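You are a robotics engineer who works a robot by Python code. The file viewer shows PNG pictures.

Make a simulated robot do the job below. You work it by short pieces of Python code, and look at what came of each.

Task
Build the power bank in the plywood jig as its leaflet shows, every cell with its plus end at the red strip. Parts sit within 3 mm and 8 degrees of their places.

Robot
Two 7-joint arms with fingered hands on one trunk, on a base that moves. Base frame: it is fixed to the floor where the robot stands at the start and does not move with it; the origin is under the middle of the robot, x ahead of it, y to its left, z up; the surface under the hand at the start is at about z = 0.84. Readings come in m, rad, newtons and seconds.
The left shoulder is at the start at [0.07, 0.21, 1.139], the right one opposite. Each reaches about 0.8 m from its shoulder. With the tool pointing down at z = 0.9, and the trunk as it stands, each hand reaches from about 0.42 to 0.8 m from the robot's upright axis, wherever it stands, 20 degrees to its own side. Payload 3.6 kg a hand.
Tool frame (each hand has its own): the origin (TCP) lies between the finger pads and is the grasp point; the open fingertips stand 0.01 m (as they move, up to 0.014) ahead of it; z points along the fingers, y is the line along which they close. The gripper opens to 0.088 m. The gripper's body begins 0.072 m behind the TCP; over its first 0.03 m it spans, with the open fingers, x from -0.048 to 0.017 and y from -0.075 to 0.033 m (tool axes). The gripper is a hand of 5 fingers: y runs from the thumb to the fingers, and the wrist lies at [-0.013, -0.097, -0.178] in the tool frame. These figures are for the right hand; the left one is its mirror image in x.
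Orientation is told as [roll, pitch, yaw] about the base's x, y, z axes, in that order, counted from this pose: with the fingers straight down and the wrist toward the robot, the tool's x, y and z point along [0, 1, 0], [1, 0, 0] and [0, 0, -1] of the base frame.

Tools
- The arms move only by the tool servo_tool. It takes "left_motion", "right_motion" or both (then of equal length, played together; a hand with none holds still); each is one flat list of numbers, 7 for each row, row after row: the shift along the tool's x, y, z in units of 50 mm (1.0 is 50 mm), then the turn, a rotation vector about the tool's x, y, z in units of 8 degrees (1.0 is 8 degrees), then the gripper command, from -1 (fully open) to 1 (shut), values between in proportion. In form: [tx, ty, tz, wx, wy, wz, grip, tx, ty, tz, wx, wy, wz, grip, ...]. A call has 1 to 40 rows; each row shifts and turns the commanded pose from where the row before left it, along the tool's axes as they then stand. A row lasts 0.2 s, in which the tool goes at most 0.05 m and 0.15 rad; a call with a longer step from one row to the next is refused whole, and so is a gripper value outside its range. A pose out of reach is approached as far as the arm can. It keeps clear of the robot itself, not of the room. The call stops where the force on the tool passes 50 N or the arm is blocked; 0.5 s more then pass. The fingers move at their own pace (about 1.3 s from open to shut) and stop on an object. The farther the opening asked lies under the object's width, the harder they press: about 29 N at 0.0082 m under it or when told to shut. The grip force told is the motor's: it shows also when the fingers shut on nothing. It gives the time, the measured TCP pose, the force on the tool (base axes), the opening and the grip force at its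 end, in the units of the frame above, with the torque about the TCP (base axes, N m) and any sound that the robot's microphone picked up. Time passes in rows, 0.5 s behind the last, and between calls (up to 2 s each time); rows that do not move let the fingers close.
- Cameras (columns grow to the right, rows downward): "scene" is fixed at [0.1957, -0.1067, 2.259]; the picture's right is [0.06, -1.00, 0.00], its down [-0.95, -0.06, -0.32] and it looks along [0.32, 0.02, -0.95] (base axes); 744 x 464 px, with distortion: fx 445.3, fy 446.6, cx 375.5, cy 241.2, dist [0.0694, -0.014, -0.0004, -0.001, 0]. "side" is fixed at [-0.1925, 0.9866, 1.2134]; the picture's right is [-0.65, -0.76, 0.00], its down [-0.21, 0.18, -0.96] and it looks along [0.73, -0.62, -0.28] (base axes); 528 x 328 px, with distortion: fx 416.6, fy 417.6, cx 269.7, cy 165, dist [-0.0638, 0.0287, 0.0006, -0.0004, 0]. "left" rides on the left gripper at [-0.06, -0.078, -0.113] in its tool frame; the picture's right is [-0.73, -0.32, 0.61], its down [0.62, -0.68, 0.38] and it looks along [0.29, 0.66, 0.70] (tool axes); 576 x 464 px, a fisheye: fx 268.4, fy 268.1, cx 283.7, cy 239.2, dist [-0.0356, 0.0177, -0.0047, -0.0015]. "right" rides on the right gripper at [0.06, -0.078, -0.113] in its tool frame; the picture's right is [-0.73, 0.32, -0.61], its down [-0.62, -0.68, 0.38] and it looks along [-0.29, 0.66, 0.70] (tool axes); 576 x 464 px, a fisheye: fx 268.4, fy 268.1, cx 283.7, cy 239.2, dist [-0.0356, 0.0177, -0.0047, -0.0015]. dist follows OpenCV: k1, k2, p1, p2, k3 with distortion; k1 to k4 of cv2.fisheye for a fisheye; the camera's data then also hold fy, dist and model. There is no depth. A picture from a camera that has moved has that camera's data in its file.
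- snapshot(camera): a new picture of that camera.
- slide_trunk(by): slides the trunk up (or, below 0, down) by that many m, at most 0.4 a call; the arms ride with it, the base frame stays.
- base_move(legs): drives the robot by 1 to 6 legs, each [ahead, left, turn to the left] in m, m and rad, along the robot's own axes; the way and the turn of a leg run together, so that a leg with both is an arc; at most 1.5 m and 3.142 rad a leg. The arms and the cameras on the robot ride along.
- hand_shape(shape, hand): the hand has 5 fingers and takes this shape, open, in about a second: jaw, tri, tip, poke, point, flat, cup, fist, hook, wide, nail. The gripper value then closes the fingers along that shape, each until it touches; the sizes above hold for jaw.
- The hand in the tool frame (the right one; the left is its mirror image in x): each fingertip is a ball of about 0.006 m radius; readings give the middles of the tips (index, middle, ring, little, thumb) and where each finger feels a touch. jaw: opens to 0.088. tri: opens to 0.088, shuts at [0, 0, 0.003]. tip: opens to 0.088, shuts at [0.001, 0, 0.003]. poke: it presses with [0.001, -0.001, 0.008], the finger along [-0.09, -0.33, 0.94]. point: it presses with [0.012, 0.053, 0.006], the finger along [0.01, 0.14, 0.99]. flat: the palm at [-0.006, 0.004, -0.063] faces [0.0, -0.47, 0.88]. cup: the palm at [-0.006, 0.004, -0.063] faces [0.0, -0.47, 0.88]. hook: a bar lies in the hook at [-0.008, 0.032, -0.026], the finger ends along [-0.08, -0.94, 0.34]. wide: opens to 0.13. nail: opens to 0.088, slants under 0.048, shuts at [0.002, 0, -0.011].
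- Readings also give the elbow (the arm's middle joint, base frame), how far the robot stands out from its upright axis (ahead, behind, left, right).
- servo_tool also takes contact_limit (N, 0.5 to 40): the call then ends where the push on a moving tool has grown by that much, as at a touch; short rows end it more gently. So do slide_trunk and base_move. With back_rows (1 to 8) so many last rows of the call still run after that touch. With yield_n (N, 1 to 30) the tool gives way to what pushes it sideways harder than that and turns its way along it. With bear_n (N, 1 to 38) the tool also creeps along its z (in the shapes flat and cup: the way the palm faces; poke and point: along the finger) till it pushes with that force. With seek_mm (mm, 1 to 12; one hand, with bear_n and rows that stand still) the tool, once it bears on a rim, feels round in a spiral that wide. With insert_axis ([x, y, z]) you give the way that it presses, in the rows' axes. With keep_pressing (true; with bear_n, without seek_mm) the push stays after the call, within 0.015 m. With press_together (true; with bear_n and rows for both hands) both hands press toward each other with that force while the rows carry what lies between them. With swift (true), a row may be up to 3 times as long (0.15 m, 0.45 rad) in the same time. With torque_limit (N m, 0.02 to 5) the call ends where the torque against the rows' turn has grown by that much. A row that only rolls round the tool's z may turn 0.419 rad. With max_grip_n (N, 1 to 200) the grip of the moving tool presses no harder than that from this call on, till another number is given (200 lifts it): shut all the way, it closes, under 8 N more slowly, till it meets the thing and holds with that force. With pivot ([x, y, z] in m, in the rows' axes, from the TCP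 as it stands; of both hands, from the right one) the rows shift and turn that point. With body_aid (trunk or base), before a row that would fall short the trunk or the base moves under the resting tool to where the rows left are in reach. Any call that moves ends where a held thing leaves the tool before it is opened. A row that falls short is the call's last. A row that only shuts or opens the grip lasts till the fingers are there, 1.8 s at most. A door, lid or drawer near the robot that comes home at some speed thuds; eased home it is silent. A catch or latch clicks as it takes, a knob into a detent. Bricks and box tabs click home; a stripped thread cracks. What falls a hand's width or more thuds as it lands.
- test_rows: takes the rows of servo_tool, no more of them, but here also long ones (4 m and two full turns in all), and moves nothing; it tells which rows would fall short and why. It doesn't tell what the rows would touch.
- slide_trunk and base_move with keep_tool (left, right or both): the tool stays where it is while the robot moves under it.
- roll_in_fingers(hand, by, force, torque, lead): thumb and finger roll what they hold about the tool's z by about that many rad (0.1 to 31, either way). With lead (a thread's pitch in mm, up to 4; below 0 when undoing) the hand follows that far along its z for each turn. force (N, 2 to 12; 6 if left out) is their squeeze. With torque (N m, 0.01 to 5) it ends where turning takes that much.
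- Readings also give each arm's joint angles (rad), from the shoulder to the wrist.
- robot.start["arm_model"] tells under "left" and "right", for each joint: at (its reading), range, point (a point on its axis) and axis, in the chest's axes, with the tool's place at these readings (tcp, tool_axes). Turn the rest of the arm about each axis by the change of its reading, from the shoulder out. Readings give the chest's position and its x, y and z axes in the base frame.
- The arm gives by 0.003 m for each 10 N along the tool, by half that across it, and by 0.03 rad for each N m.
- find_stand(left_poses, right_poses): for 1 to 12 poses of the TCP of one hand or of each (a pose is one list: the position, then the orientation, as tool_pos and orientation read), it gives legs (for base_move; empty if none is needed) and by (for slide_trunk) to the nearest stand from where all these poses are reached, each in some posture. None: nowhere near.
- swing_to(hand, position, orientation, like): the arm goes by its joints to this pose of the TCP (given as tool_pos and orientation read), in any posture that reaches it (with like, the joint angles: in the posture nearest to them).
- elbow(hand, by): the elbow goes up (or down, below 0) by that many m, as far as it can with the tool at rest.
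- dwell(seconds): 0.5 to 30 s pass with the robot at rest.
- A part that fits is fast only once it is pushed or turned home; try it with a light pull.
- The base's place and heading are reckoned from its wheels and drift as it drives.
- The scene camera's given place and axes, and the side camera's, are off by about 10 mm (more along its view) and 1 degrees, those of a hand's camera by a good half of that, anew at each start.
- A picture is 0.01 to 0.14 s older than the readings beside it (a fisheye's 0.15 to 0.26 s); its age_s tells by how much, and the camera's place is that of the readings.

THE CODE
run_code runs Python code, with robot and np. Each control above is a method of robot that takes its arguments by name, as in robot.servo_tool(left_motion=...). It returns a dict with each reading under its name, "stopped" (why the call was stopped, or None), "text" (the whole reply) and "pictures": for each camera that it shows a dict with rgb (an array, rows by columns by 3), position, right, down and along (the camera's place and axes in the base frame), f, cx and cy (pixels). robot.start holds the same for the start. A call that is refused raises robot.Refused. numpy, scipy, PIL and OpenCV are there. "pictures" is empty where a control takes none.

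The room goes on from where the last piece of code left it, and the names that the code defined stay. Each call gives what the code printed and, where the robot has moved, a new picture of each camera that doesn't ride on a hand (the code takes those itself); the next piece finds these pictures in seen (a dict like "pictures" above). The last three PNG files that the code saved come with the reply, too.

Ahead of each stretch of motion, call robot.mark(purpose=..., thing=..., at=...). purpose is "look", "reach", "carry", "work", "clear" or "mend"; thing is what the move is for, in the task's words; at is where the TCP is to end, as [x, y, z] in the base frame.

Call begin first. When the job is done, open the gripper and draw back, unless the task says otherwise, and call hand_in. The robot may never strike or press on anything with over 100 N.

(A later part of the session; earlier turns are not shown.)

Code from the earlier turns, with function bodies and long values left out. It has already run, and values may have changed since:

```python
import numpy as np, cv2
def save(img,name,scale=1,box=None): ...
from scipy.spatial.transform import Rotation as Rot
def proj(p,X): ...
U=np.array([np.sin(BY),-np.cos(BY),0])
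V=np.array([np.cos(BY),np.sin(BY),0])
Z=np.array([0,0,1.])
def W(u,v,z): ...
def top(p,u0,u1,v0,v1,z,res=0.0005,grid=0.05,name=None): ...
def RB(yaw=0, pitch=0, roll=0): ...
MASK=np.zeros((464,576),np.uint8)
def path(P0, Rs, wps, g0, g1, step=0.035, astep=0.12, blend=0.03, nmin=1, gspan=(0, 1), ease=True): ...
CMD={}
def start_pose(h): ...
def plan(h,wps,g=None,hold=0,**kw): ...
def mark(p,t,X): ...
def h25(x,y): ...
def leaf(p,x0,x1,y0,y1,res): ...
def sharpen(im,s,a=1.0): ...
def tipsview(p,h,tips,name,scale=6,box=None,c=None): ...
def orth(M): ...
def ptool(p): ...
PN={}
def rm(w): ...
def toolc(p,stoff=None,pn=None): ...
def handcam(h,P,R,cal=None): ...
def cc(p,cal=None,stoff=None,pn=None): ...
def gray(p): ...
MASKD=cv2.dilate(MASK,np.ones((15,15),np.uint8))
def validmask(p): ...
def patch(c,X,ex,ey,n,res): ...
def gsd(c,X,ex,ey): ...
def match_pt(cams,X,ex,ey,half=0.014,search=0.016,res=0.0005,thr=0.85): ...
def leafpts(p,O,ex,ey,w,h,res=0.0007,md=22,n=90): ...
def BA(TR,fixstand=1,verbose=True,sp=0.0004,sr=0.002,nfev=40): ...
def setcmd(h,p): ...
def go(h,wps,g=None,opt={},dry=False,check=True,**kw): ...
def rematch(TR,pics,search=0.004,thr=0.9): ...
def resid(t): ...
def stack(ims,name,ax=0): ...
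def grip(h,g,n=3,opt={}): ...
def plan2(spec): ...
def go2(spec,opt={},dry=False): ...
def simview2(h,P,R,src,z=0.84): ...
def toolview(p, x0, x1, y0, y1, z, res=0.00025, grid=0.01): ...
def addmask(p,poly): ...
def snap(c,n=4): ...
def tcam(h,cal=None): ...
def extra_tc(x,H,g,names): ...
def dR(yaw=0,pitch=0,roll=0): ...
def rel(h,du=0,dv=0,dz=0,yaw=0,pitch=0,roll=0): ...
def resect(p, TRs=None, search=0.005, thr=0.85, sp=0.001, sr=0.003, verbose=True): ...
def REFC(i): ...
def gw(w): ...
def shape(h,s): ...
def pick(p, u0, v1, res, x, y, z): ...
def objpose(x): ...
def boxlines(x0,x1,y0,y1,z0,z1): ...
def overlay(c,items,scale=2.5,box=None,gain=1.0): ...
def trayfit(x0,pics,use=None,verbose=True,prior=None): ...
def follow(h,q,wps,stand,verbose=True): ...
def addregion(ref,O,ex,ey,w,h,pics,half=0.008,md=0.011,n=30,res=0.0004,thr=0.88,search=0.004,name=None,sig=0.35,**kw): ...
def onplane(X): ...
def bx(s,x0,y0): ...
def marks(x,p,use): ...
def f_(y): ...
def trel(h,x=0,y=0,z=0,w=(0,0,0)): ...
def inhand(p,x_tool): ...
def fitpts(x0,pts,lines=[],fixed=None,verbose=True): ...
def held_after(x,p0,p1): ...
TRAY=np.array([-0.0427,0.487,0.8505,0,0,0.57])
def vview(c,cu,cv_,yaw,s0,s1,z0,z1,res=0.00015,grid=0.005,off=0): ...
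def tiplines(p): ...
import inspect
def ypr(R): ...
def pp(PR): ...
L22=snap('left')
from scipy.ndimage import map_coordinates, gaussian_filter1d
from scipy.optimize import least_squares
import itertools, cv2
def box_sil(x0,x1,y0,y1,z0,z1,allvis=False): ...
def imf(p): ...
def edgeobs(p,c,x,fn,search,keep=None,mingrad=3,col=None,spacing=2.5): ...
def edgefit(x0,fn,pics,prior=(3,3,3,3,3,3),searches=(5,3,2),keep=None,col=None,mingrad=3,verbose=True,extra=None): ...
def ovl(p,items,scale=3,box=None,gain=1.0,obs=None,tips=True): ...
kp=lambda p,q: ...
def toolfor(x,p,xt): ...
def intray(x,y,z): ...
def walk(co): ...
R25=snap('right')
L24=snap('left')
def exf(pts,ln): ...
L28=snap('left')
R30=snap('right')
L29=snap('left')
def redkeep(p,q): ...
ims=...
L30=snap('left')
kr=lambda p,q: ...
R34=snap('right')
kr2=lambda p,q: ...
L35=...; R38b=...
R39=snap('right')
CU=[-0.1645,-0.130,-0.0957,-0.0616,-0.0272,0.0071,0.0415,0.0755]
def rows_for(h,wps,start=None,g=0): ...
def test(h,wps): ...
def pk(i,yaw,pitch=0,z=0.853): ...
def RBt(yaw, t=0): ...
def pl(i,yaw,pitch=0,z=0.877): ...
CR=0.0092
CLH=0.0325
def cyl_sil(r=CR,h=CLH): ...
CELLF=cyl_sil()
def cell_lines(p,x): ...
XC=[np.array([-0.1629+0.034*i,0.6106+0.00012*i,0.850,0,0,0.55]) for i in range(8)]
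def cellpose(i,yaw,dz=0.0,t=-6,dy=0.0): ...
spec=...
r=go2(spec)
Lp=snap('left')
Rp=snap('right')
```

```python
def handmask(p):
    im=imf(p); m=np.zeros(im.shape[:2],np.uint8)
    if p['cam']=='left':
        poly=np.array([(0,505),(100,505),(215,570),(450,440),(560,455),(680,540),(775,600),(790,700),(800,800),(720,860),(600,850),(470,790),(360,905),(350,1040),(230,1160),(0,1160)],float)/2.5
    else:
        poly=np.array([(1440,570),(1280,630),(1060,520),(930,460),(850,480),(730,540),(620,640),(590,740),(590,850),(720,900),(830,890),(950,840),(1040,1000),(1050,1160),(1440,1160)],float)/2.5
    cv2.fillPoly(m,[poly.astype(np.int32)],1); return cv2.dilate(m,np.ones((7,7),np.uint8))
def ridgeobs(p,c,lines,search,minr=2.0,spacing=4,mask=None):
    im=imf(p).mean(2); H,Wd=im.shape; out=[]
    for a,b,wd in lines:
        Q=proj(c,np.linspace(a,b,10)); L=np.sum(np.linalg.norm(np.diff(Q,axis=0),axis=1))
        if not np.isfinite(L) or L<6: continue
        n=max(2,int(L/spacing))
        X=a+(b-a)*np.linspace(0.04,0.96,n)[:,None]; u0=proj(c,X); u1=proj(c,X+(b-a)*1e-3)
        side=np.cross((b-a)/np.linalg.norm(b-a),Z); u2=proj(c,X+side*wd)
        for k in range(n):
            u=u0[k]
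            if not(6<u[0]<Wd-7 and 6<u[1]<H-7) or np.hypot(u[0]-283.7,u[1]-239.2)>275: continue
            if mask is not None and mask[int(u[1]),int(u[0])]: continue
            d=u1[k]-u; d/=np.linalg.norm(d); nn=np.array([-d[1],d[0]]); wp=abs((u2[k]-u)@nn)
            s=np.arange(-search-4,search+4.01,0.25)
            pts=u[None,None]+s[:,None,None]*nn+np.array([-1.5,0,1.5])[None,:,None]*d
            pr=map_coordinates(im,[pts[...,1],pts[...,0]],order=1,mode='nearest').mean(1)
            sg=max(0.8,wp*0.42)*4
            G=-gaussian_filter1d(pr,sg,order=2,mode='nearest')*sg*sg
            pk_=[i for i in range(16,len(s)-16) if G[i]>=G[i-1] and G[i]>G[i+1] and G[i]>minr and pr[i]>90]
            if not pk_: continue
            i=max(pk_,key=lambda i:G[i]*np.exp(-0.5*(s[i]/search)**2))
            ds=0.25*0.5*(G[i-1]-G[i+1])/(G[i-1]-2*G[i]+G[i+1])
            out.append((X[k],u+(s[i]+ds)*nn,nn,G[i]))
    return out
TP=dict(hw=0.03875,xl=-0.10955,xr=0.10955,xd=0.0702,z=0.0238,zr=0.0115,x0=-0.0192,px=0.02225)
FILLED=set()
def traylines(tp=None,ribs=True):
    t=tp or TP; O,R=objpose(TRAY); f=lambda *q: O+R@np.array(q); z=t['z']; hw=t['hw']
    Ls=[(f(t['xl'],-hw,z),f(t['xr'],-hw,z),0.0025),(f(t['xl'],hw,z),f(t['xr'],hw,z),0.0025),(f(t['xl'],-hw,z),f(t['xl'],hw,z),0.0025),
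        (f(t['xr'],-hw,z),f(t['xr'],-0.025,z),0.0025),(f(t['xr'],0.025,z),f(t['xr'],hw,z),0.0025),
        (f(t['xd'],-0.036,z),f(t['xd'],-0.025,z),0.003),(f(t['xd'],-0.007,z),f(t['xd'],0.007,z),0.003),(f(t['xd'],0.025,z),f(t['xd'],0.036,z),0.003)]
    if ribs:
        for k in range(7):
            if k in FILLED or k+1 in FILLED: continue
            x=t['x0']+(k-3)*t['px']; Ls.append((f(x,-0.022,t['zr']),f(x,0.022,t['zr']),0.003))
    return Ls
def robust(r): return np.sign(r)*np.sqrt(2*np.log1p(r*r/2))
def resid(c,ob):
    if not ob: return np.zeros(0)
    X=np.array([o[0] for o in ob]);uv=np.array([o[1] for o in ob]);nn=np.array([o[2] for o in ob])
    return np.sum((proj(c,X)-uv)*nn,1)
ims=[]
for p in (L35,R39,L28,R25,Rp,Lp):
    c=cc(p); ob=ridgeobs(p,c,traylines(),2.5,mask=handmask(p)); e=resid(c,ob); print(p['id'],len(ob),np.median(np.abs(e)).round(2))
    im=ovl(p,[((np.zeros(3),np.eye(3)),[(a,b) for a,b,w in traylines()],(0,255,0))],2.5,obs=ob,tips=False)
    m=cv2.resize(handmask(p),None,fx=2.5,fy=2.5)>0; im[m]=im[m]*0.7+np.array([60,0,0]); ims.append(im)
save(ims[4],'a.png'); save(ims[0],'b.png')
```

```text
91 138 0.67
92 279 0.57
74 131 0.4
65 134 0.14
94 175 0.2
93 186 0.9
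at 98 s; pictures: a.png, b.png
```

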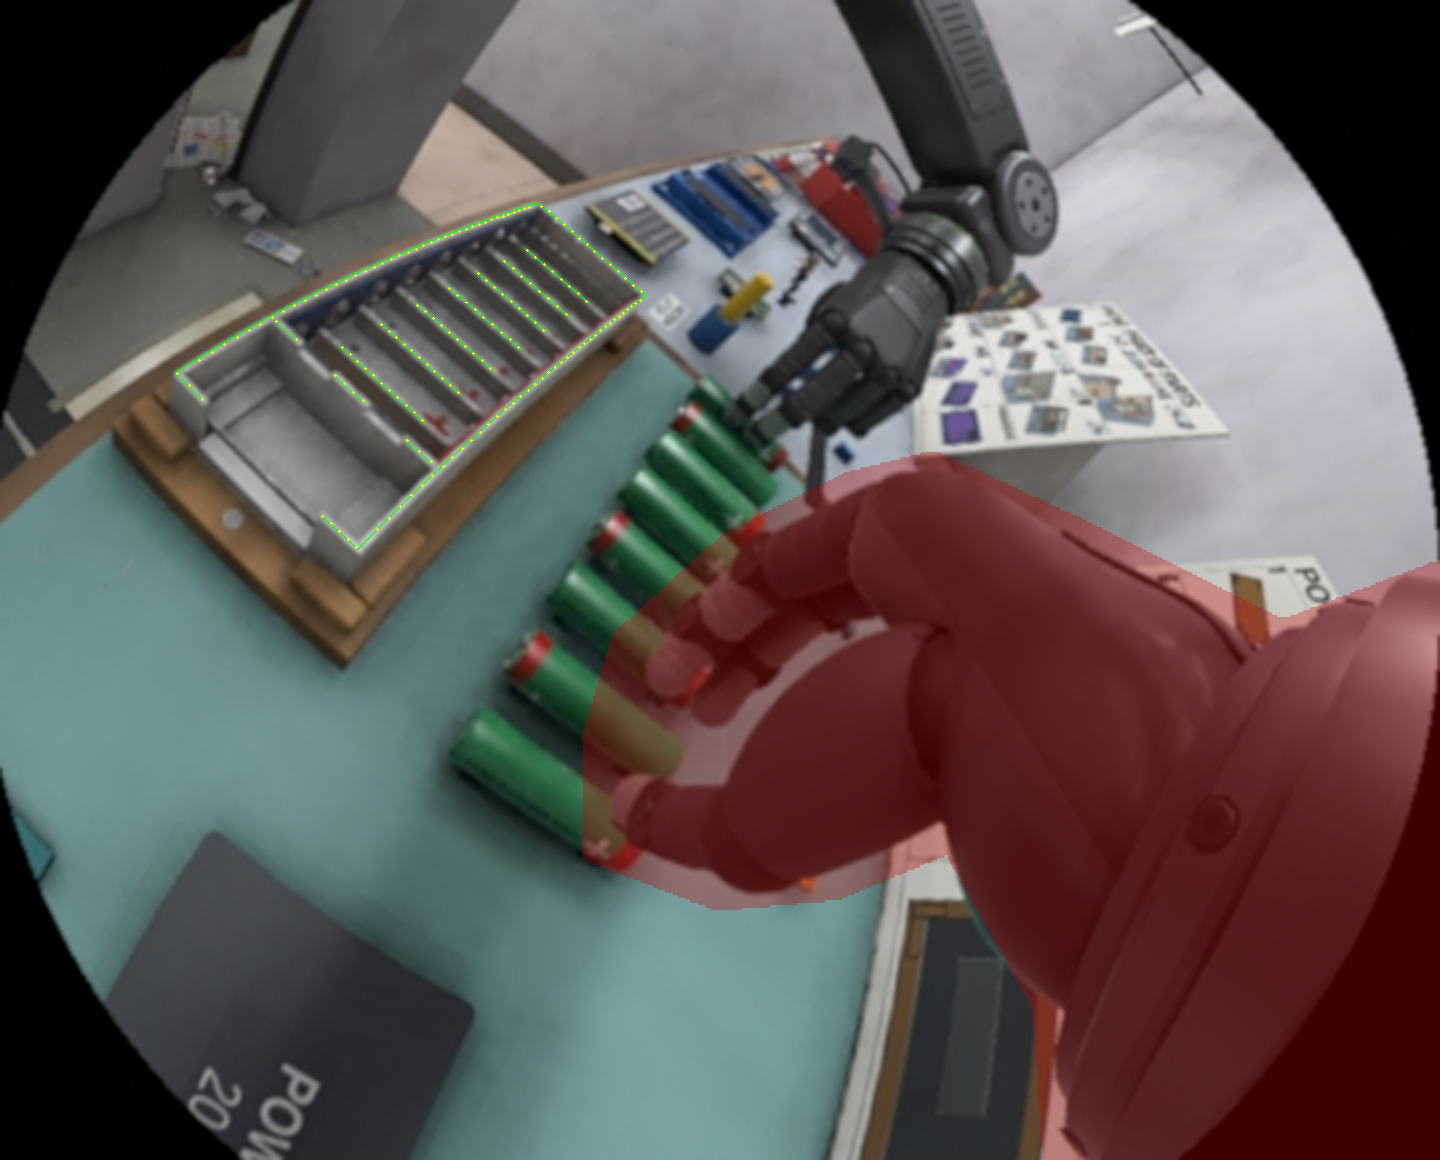

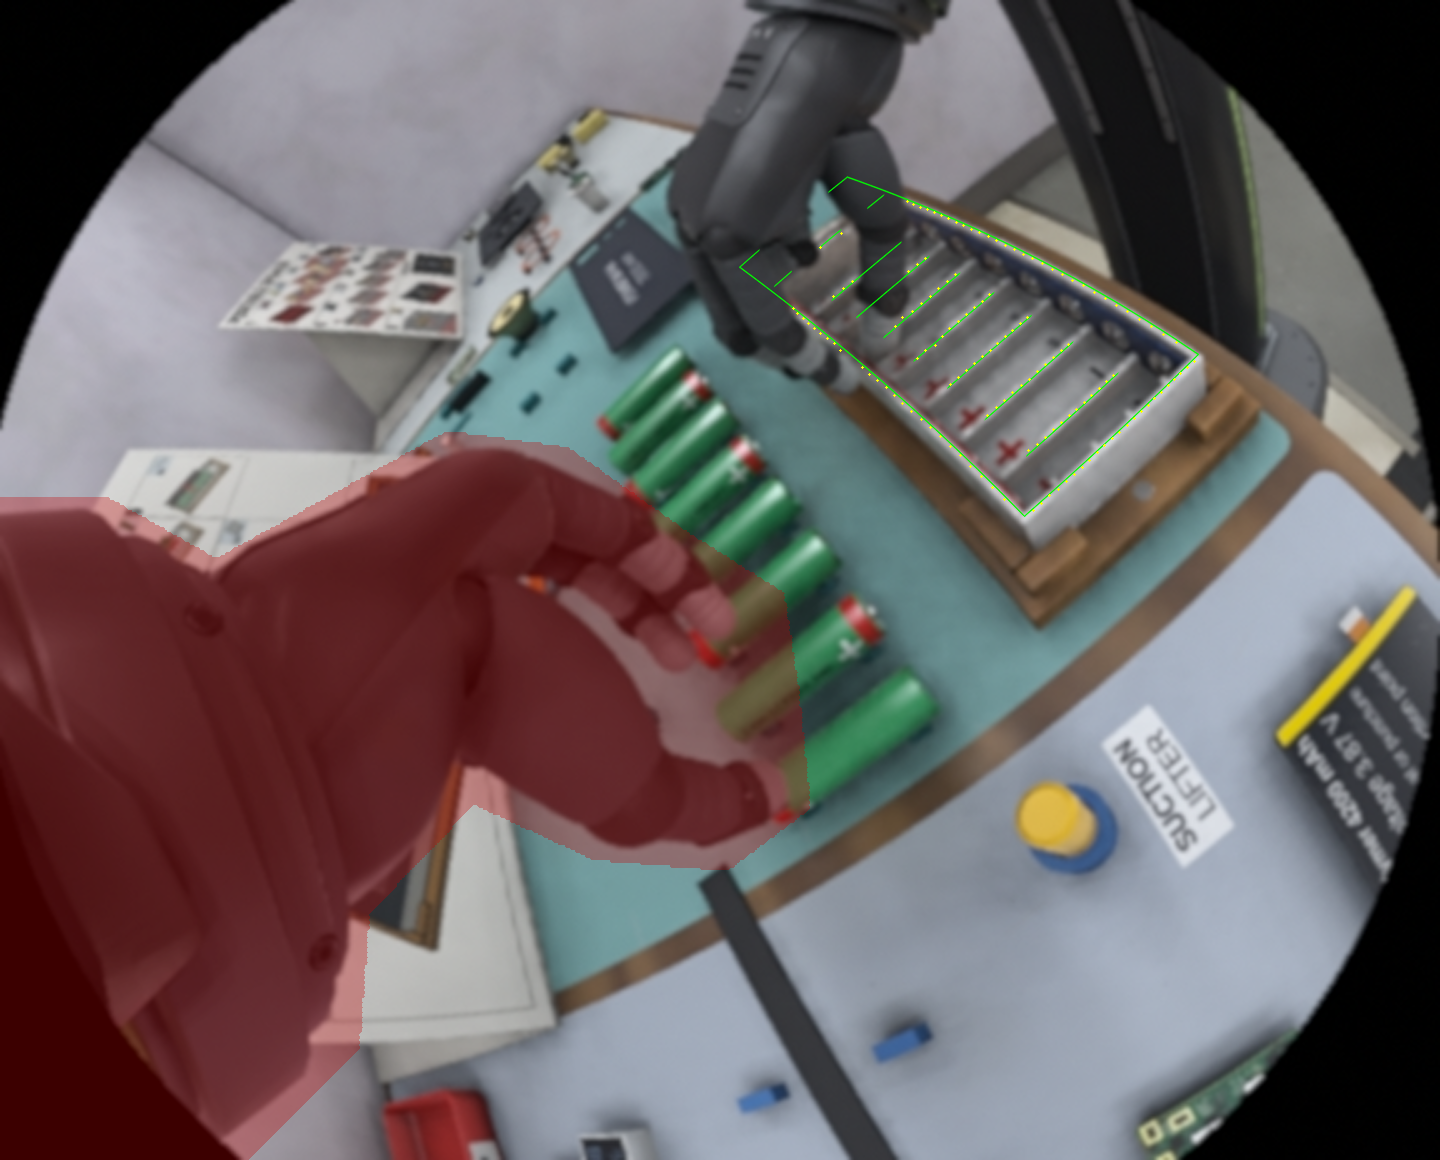

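```python
print(type(L35['robs']), L35['robs'][0])
pics=[L23,L24,L28,L29,R25,R30,R34,R39,R38b,L30]
keys=list(TP)
def lineset(y):
    global TRAY
    t={k:TP0[k]+y[i]*1e-3 for i,k in enumerate(keys)}; sv=TRAY
    TRAY=np.array(TRAY0,float)+np.array([0,y[8]*1e-3,0,y[9],y[10],y[11]]); Ls=traylines(t); tr=TRAY; TRAY=sv; return Ls,t,tr
TP0=dict(TP); TRAY0=np.array(TRAY,float); y=np.zeros(12)
for it in range(2):
    Ls,_,_=lineset(y); OB=[]
    for p in pics:
        c=cc(p); m=handmask(p)
        for j,l in enumerate(Ls):
            ob=ridgeobs(p,c,[l],2.0,mask=m,minr=4)
            if ob: OB.append((c,j,[np.dot(o[0]-l[0],l[1]-l[0])/np.sum((l[1]-l[0])**2) for o in ob],np.array([o[1] for o in ob]),np.array([o[2] for o in ob])))
    def f(y):
        Ls,_,_=lineset(y); e=[]
        for c,j,ts,uv,nn in OB:
            a_,b_,_=Ls[j]; e+=list(robust(np.sum((proj(c,a_+np.array(ts)[:,None]*(b_-a_))-uv)*nn,1)/0.4))
        return np.array(e+list(y/np.array([1]*9+[0.3,0.2,0.2])))
    s=least_squares(f,y); y=s.x; print(dict(zip(keys+['v','rx','ry','rz'],np.round(y,2))), np.median(np.abs(s.fun))*0.4)
Ls,t,tr=lineset(y); print(t,tr)
for p in pics+[L35,Rp,Lp]:
    c=cc(p); ob=ridgeobs(p,c,Ls,2.0,mask=handmask(p)); e=resid(c,ob); print(p['id'],len(ob),np.median(np.abs(e)).round(2),end='; ')
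```

```text
<class 'list'> ({'X': array([0.92167593, 0.12556385, 1.0827891 ]), 'obs': [(5, array([466.9080863 , 121.76030917])), (9, array([262.98681255,  80.1579352 ])), (2, array([313.43160807, 129.96190456])), (35, array([313.41609237, 129.95768351])), (58, array([313.41802363, 129.95089163])), (29, array([516.46610576, 160.94285893])), (37, array([142.11023344, 108.01156134])), (20, array([502.53360135, 147.19901302])), (26, array([513.66413399, 143.97328526])), (10, array([304.04668176,   9.52422785])), (3, array([253.32787716,  81.27849163])), (34, array([ 90.36234276, 166.87839788])), (21, array([ 89.23819998, 165.13993463]))], 'plane': 'pb', 'sd': array([0.00085534, 0.00075691, 0.00072436])}, array([ 58.28354652, 185.556742  ]))
{'hw': np.float64(0.24), 'xl': np.float64(0.07), 'xr': np.float64(0.03), 'xd': np.float64(-0.18), 'z': np.float64(-0.64), 'zr': np.float64(0.63), 'x0': np.float64(0.7), 'px': np.float64(-0.09), 'v': np.float64(0.32), 'rx': np.float64(-0.01), 'ry': np.float64(-0.1), 'rz': np.float64(-0.0)} 0.1669050282892441
{'hw': np.float64(0.24), 'xl': np.float64(0.08), 'xr': np.float64(0.03), 'xd': np.float64(-0.2), 'z': np.float64(-0.65), 'zr': np.float64(0.67), 'x0': np.float64(0.75), 'px': np.float64(-0.12), 'v': np.float64(0.32), 'rx': np.float64(-0.03), 'ry': np.float64(-0.08), 'rz': np.float64(0.01)} 0.1760823689345844
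{'hw': np.float64(0.03899410615910322), 'xl': np.float64(-0.1094749426260596), 'xr': np.float64(0.1095763044750127), 'xd': np.float64(0.07000227610804353), 'z': np.float64(0.02315090980087544), 'zr': np.float64(0.012169155602828888), 'x0': np.float64(-0.01845362582471556), 'px': np.float64(0.02212998026447785)} [-0.0427      0.48732245  0.8505     -0.02992856 -0.07792689  0.57633526]
64 118 0.13; 66 106 0.08; 74 130 0.13; 76 130 0.15; 65 133 0.19; 75 133 0.19; 81 275 0.22; 92 283 0.14; 90 279 0.22; 78 179 0.41; 91 138 0.42; 94 175 0.3; 93 187 0.65;
at 98 s; pictures: none, as the robot has not moved
```

```python
TP=dict(t); TRAY=np.array(tr)
def locate(p,verbose=True,sp=0.0015,sr=0.004,tray=True):
    resect(p,verbose=False)
    pn=PN[p['id']].copy() if p['id'] in PN else np.zeros(6); m=handmask(p)
    ro=p.get('robs') or []
    X=np.array([o[0]['X'] for o in ro]); UV=np.array([o[1] for o in ro]); sc=np.array([sp]*3+[sr]*3)
    ob=[]
    for se in (3.5,2):
        if tray: ob=ridgeobs(p,cc(p,pn=pn),traylines(),se,mask=m,minr=3)
        def f(y):
            c=cc(p,pn=y*sc); e=list(robust(resid(c,ob)/0.4)*0.5)
            if len(X): e+=list(robust((proj(c,X)-UV).ravel()/0.35)*0.8)
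            return np.array(e+list(y))
        s=least_squares(f,pn/sc); pn=s.x*sc
    PN[p['id']]=pn
    sd=np.sqrt(np.diag(np.linalg.inv(s.jac.T@s.jac)))[:3]*sp*1000
    if verbose: print(p['cam'],p['id'],'pts',len(X),'ridge',len(ob),'med',np.median(np.abs(resid(cc(p),ob))).round(2) if ob else None,'corr',np.round(pn[:3]*1000,1),np.round(np.degrees(pn[3:]),2),'sd',sd.round(1),'tool',*pp(toolc(p)))
    return p
def look(h,**k): return locate(snap(h),**k)
for p in (L30,L35,Lp,Rp): locate(p)
SU=[-0.06115+(i-3.5)*0.02213 for i in range(8)]
SV=[0.48732+(u+0.0427)*0.01 for u in SU]
xc=edgefit(XC[0],CELLF,[Lp],prior=(1,1,0.3,0.01,0.01,0.3),searches=(3,2),mingrad=4,keep=lambda p,q:q[1]<-0.008)
xc=edgefit(XC[7],CELLF,[Rp],prior=(1,1,0.3,0.01,0.01,0.3),searches=(3,2),mingrad=4,keep=lambda p,q:q[1]<0.015)
save(ovl(Lp,[(objpose(XC[i]),cell_lines(Lp,XC[i]),(0,255,0)) for i in (0,1)],7,(230,200,370,340),gain=1.5),'a.png')
save(ovl(Rp,[(objpose(XC[i]),cell_lines(Rp,XC[i]),(0,255,0)) for i in (6,7)],7,(160,230,300,370),gain=1.5),'b.png')
```

```text
left 78 pts 19 ridge 179 med 0.12 corr [ 1.  -0.7  1.8] [-0.03  0.02 -0.  ] sd [0.1 0.1 0.3] tool [-165.   614.2  914.5] [-90.18  -0.25  -0.53]
left 91 pts 18 ridge 137 med 0.18 corr [ 1.  -0.8  1.6] [-0.07  0.05 -0.01] sd [0.1 0.1 0.3] tool [-164.8  613.8  914.5] [-90.18  -0.34  -0.57]
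left 93 pts 17 ridge 186 med 0.15 corr [0.4 0.8 0.2] [-0.13 -0.01  0.14] sd [0.1 0.2 0.3] tool [-161.6  609.5  866. ] [-89.22  -5.59   0.25]
right 94 pts 2 ridge 174 med 0.11 corr [ 1.6 -0.5  0.8] [-0.21  0.09  0.01] sd [0.3 0.3 0.7] tool [ 76.7 610.5 912.1] [90.55 -5.89  0.02]
fit [-162.83  610.36  849.94    0.      0.      0.56] sd [0.28 0.24 0.29 0.01 0.01 0.29] n [35] med 0.24
fit [ 75.32 612.71 850.11  -0.     0.     0.51] sd [0.19 0.36 0.29 0.01 0.01 0.26] n [50] med 0.32
at 98 s; pictures: a.png, b.png
```

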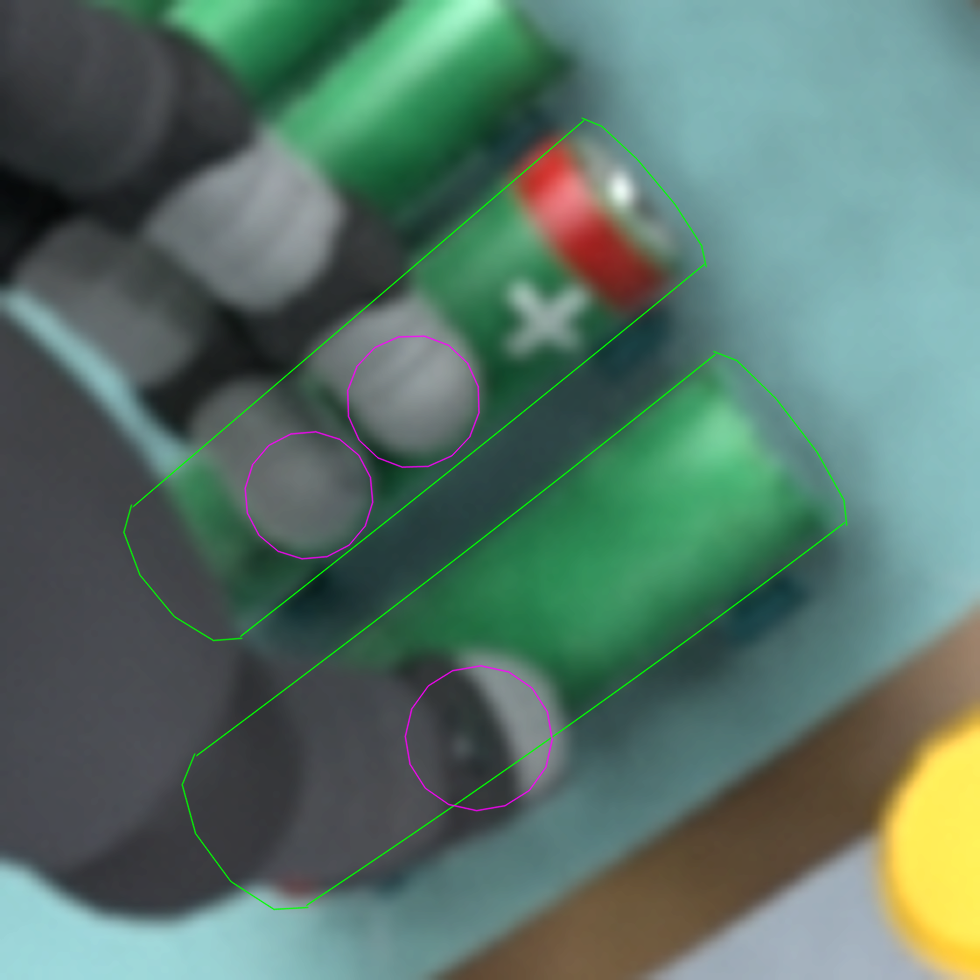

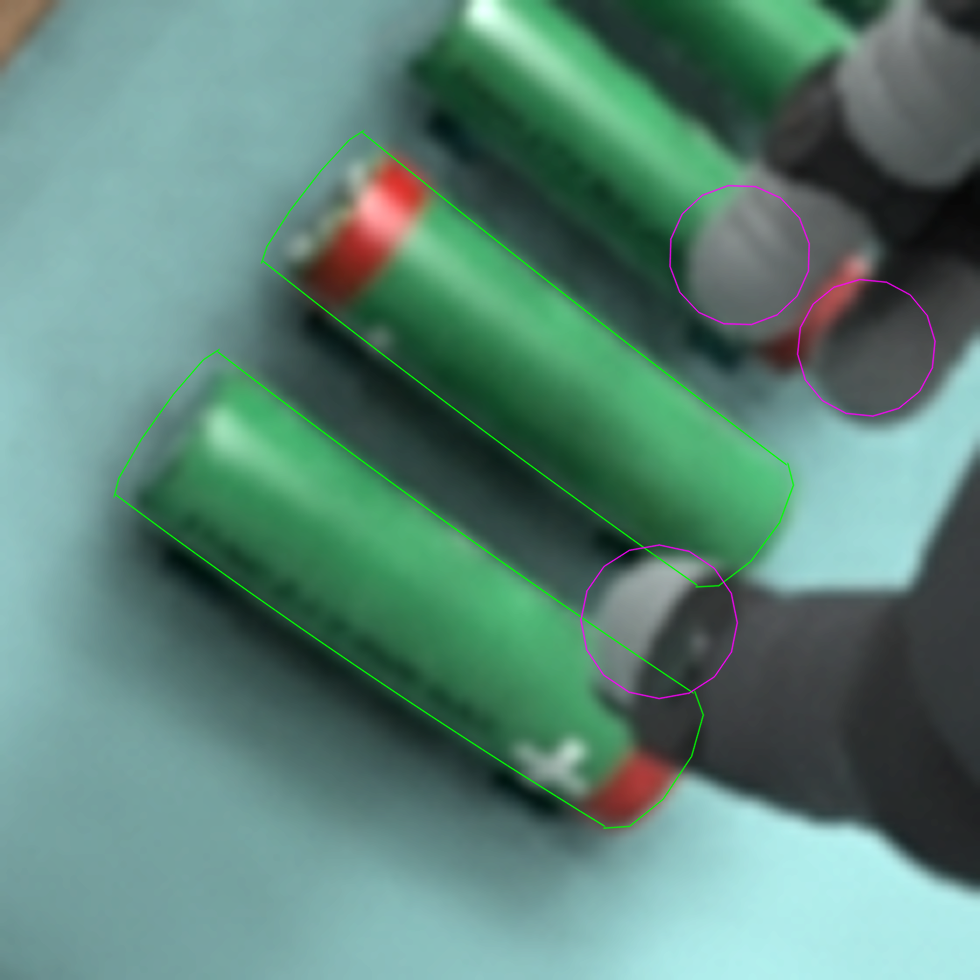

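```python
XC=[np.array([-0.1629+0.034*i,0.6112+0.00014*i,0.850,0,0,0.55]) for i in range(8)]
CELLF=cyl_sil(0.0092,0.032)
CMD['left']=toolc(Lp)
r=go('left',[cellpose(0,-90,0.006),cellpose(0,-90,0.0)],opt=dict(contact_limit=3),step=0.004,blend=0.002)
if not r['stopped']:
    r=grip('left',1,1,dict(max_grip_n=8))
Lq=look('left')
save(ovl(Lq,[(objpose(XC[i]),cell_lines(Lq,XC[i]),(0,255,0)) for i in (0,1)],7,(230,200,370,340),gain=1.5),'a.png')
```

```text
5 rows: left hand would fall short: row 2 (row 2: joint 5, 6 at its end (1 is at the shoulder); short by 0.004 m and 0.017 rad; no clear posture reaches the last pose from here; it does with the base 0.1 m ahead and 0.0 to the left; it does with the tool turned by [0.244, -0.105, 0.017] rad about the base axes; with body_aid the robot looks for a place from which the rows are in reach)
Traceback (most recent call last):
  File "code106", line 4, in <module>
    r=go('left',[cellpose(0,-90,0.006),cellpose(0,-90,0.0)],opt=dict(contact_limit=3),step=0.004,blend=0.002)
  File "code19", line 16, in go
    if 'every row is in reach' not in t: raise RuntimeError('out of reach')
                                         ^^^^^^^^^^^^^^^^^^^^^^^^^^^^^^^^^^
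RuntimeError: out of reach
at 98 s; pictures: scene, side
```

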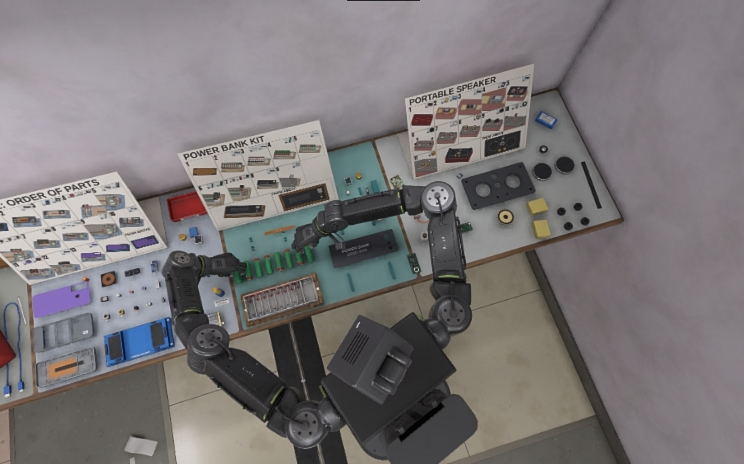

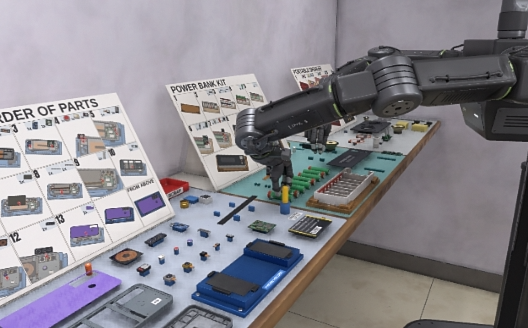

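```python
for yw,t in [(-90,0),(-87,-3),(-87,0),(-86,-5),(-90,-3)]:
    CMD['left']=toolc(Lp)
    print(yw,t,end=' ')
    try: go('left',[cellpose(0,yw,0.006,t),cellpose(0,yw,0.0,t)],step=0.004,blend=0.002,dry=True)
    except Exception as e: print(e)
```

```text
-90 0 4 rows: every row is in reach
-87 -3 4 rows: every row is in reach
-87 0 4 rows: every row is in reach
-86 -5 4 rows: every row is in reach
-90 -3 4 rows: every row is in reach
at 98 s; pictures: scene, side
```

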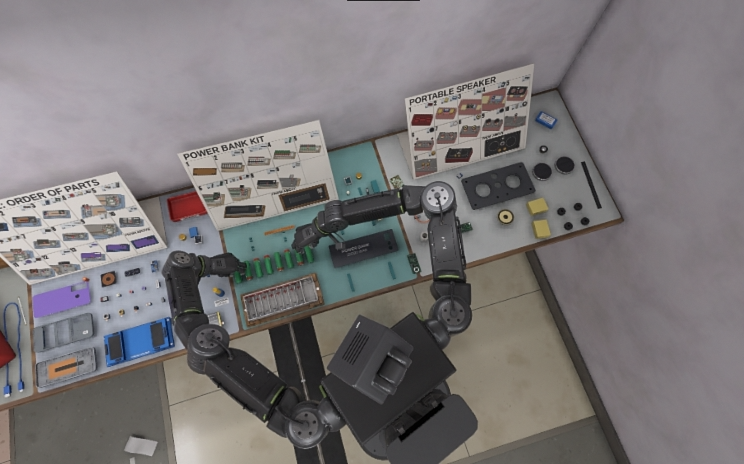

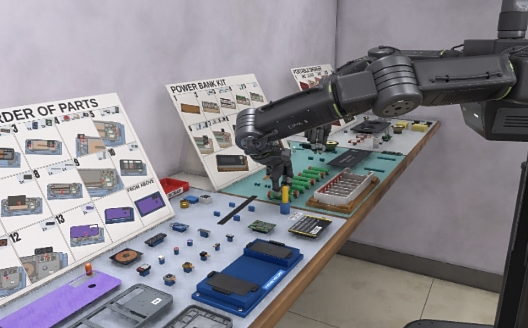

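```python
CMD['left']=toolc(Lp)
r=go('left',[cellpose(0,-88,0.006,-3),cellpose(0,-88,0.0,-3)],opt=dict(contact_limit=3),step=0.004,blend=0.002)
if not r['stopped']:
    r=grip('left',1,1,dict(max_grip_n=8))
Lq=look('left')
save(ovl(Lq,[(objpose(XC[i]),cell_lines(Lq,XC[i]),(0,255,0)) for i in (0,1)],7,(230,200,370,340),gain=1.5),'a.png')
```

```text
STOPPED stopped in row 4 (left hand): the force on the tool changed by as much as was asked; the commanded pose now lies on the row's line, as far along as the tool got
left uvz [-163.7  612.8  857.4] rpy [ -0.2  -3.4 -87.6] F [-0.5  0.6  0.6] w 0.0209 gf 0.1 q [1.567, 0.435, -2.173, 0.695, 2.77, -1.37, -1.915]
{'time_s': 99.7, "left joints allow a turn about the tool's z of": [0.0, -1.047], 'stops so far': '1, the hardest at 60 N', 'stopped in row 4 (left hand)': "the force on the tool changed by as much as was asked; the commanded pose now lies on the row's line, as far along as the tool got"} {'left_touch': [None, [0.0076, 0.031, 0.0007], None, None, None]}
  err mm [-0.5  1.6  2.9] deg [-0.15 -0.44 -0.17]
left 95 pts 30 ridge 190 med 0.19 corr [ 1.2  0.2 -0.6] [-0.06  0.03  0.16] sd [0.1 0.2 0.2] tool [-163.9  612.9  857.2] [-87.62  -3.41  -0.18]
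at 100 s; pictures: scene, side, a.png
```

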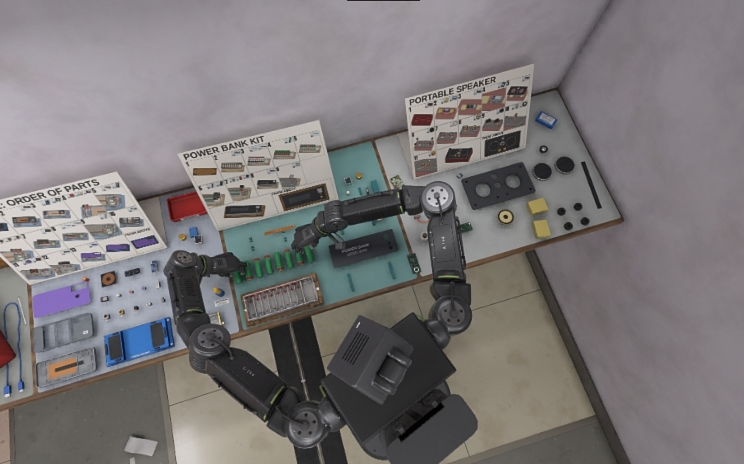

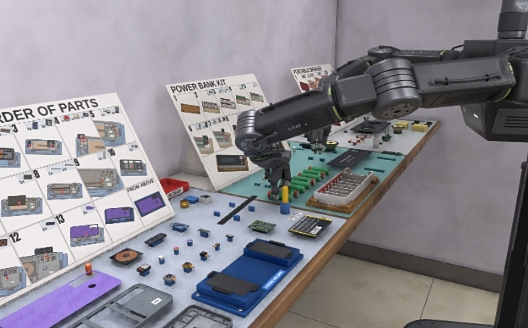

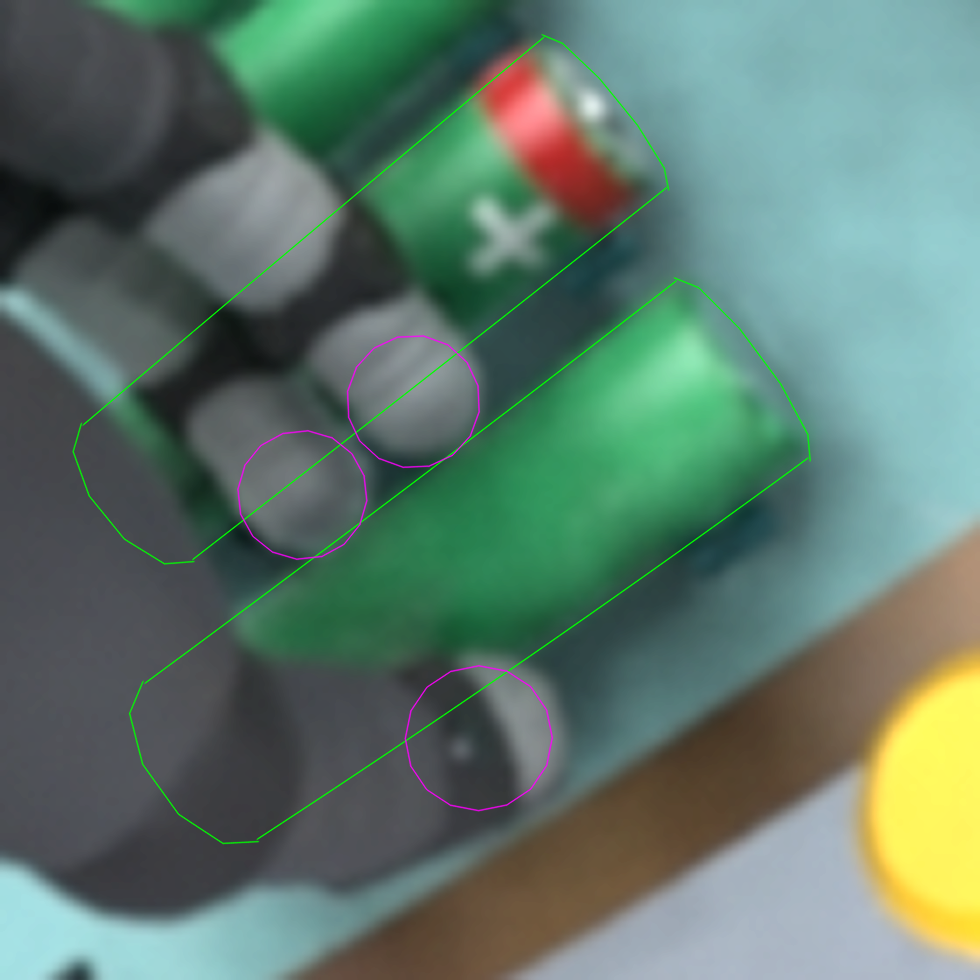

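```python
ok=None
for yw,t in [(-86,-8),(-85,-7.5),(-85,-7),(-84,-7),(-85,-6),(-85,-5)]:
    CMD['left']=toolc(Lq)
    Tg=(W(-0.1641,0.6115,0.8572+(t+3.4)*0.00052),RB(yw,t))
    try:
        go('left',[Tg],nmin=2,dry=True); ok=Tg; print(yw,t); break
    except Exception as e: pass
if ok:
    CMD['left']=toolc(Lq)
    r=go('left',[ok],nmin=2,opt=dict(contact_limit=3))
    r=grip('left',1,1,dict(max_grip_n=8))
    Lq=look('left')
    save(ovl(Lq,[(objpose(XC[i]),cell_lines(Lq,XC[i]),(0,255,0)) for i in (0,1)],7,(230,200,370,340),gain=1.5),'a.png')
```

```text
2 rows: every row is in reach
-86 -8
left uvz [-163.9  610.7  855.3] rpy [  0.3  -7.8 -86.2] F [ 0.2  0.2 -0.9] w 0.0212 gf 0.1 q [1.525, 0.447, -2.128, 0.646, 2.81, -1.405, -1.943]
{'time_s': 100.7, "left joints allow a turn about the tool's z of": [0.0, -1.047], 'stops so far': '1, the hardest at 60 N'} {}
  err mm [ 0.2 -0.8  0.5] deg [ 0.27  0.17 -0.14]
left uvz [-163.5  610.6  855.5] rpy [  0.3  -7.8 -86.2] F [ 1.9 -0.5  1.6] w 0.0137 gf 7.4 q [1.525, 0.447, -2.128, 0.646, 2.81, -1.405, -1.943]
{'time_s': 102.2, "left joints allow a turn about the tool's z of": [0.0, -1.047], 'stops so far': '1, the hardest at 60 N'} {'left_mean force': [0.32, -0.79, 0.57], 'left_touch': [[-0.007, 0.008, 0.0039], [0.0085, 0.009, 0.0028], None, None, [0.0003, -0.0089, 0.0046]], 'right_mean force': [0.12, 0.08, 0.03]}
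  tips [[-0.0079, 0.0123, 0.0043], [0.0072, 0.0135, 0.0033], [0.0203, -0.0059, -0.0527], [0.0307, -0.0067, -0.0572], [-0.0003, -0.0128, 0.0019]]
left 96 pts 26 ridge 188 med 0.19 corr [ 1.4 -1.   0.5] [-0.02  0.16  0.2 ] sd [0.1 0.2 0.2] tool [-164.3  611.7  854.9] [-86.27  -7.8    0.21]
at 102 s; pictures: scene, side, a.png
```

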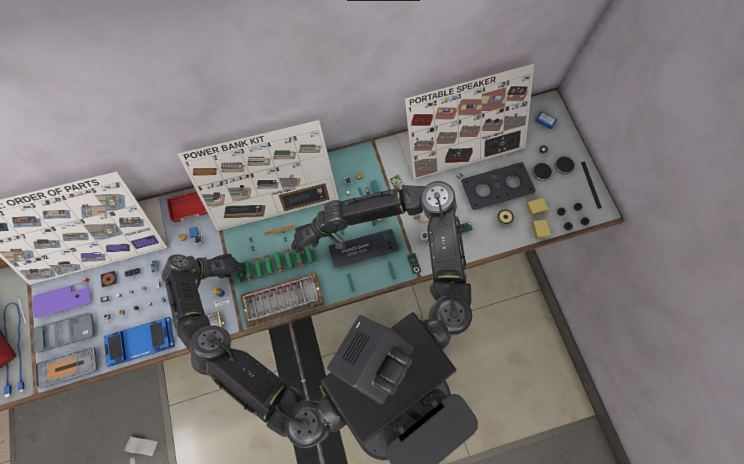

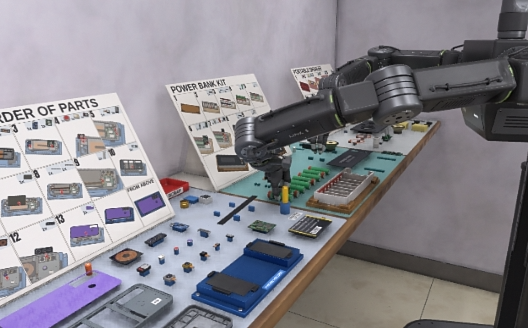

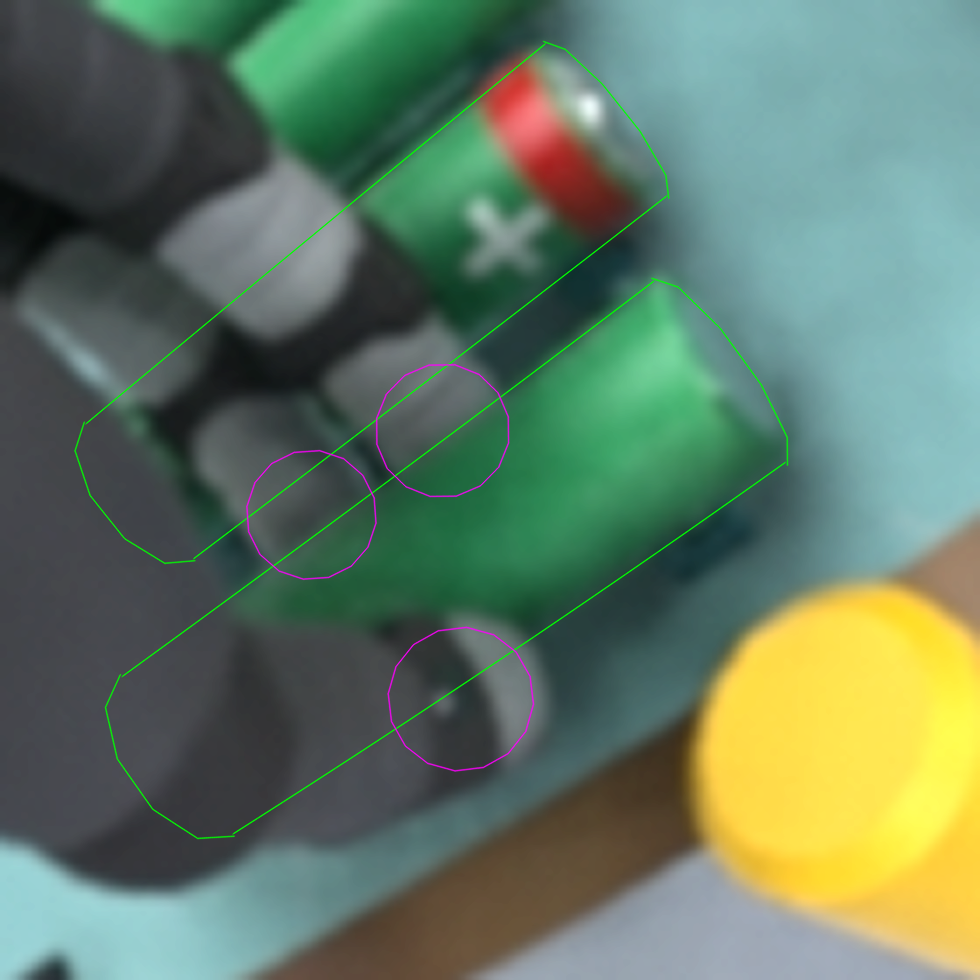

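```python
def cell_in_tool(x,p):
    P,R=toolc(p); O,Ro=objpose(x); return R.T@(O-P), R.T@Ro[:,1]
def tool_for_cell(h,x,p,k,z,t=0.0,dv=0.0,du=0.0):
    # tool pose that puts the held cell's axis over slot k at height z, the hand leaning by t about the axis
    o,ax=cell_in_tool(x,p); yaw=-90 if h=='left' else 90
    R=RB(yaw+0.57,t); a=R@ax; d=objpose(TRAY)[1][:,1]; d=d*np.sign(a@d)
    w=np.cross(a,d); R=Rot.from_rotvec(w/np.linalg.norm(w)*np.arcsin(np.linalg.norm(w))).as_matrix()@R
    return (W(SU[k]+du,SV[k]+dv,z)-R@o,R)
print(cell_in_tool(XC[0],Lq))
Tt=tool_for_cell('left',XC[0],Lq,0,0.887); print(pp(Tt))
CMD['left']=toolc(Lq); Pg,Rg=CMD['left']
wps=[(Pg+Z*0.042+U*0.002,RB(-86,-3)),(Tt[0]+Z*0.008+V*0.03,Tt[1]),Tt]
mark('carry','cell',W(SU[0],SV[0],0.882))
r=go('left',wps,blend=0.015,step=0.03)
Lr=look('left'); Rr_=look('right')
xh=held_after(XC[0],Lq,Lr); print(xh)
save(ovl(Lr,[(objpose(xh),cell_lines(Lr,xh),(0,255,0))],5,(200,130,440,360),gain=1.3),'a.png')
save(ovl(Rr_,[(objpose(xh),cell_lines(Rr_,xh),(0,255,0))],10,(190,50,300,150),gain=1.3),'b.png')
```

```text
(array([-0.0005934 ,  0.00070909,  0.00499138]), array([0.99843006, 0.0548835 , 0.01118963]))
(array([-139.3,  486.9,  892. ]), array([-86.28,  -0.02,   0.61]))
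left uvz [-138.   484.3  890.4] rpy [  0.5   0.  -86.1] F [-0.7 -0.6 -0.4] w 0.013 gf 8.2 q [1.772, 0.972, -2.077, 1.663, 2.347, -1.063, -1.497]
{'time_s': 104.2, "left joints allow a turn about the tool's z of": [0.873, -0.873], 'stops so far': '1, the hardest at 60 N'} {'left_touch': [[-0.0075, 0.0081, 0.0035], [0.0084, 0.0088, 0.003], None, None, [0.0011, -0.0091, 0.0039]]}
  err mm [ 1.4 -2.6 -1.6] deg [-0.1   0.01  0.16]
left 97 pts 10 ridge 109 med 0.1 corr [ 1.8 -0.5  0.8] [ 0.29 -0.01  0.12] sd [0.1 0.2 0.2] tool [-138.2  486.2  892.8] [-86.19   0.27   0.54]
right 98 pts 1 ridge 152 med 0.08 corr [-0.5 -1.8  0.4] [-0.11  0.07  0.01] sd [0.3 0.3 0.7] tool [ 75.6 609.3 911.7] [90.54 -5.93  0.01]
[-0.13744725  0.48567886  0.8878328  -0.12053429  8.07400804  0.64690833]
at 104 s; pictures: scene, side, a.png, b.png
```

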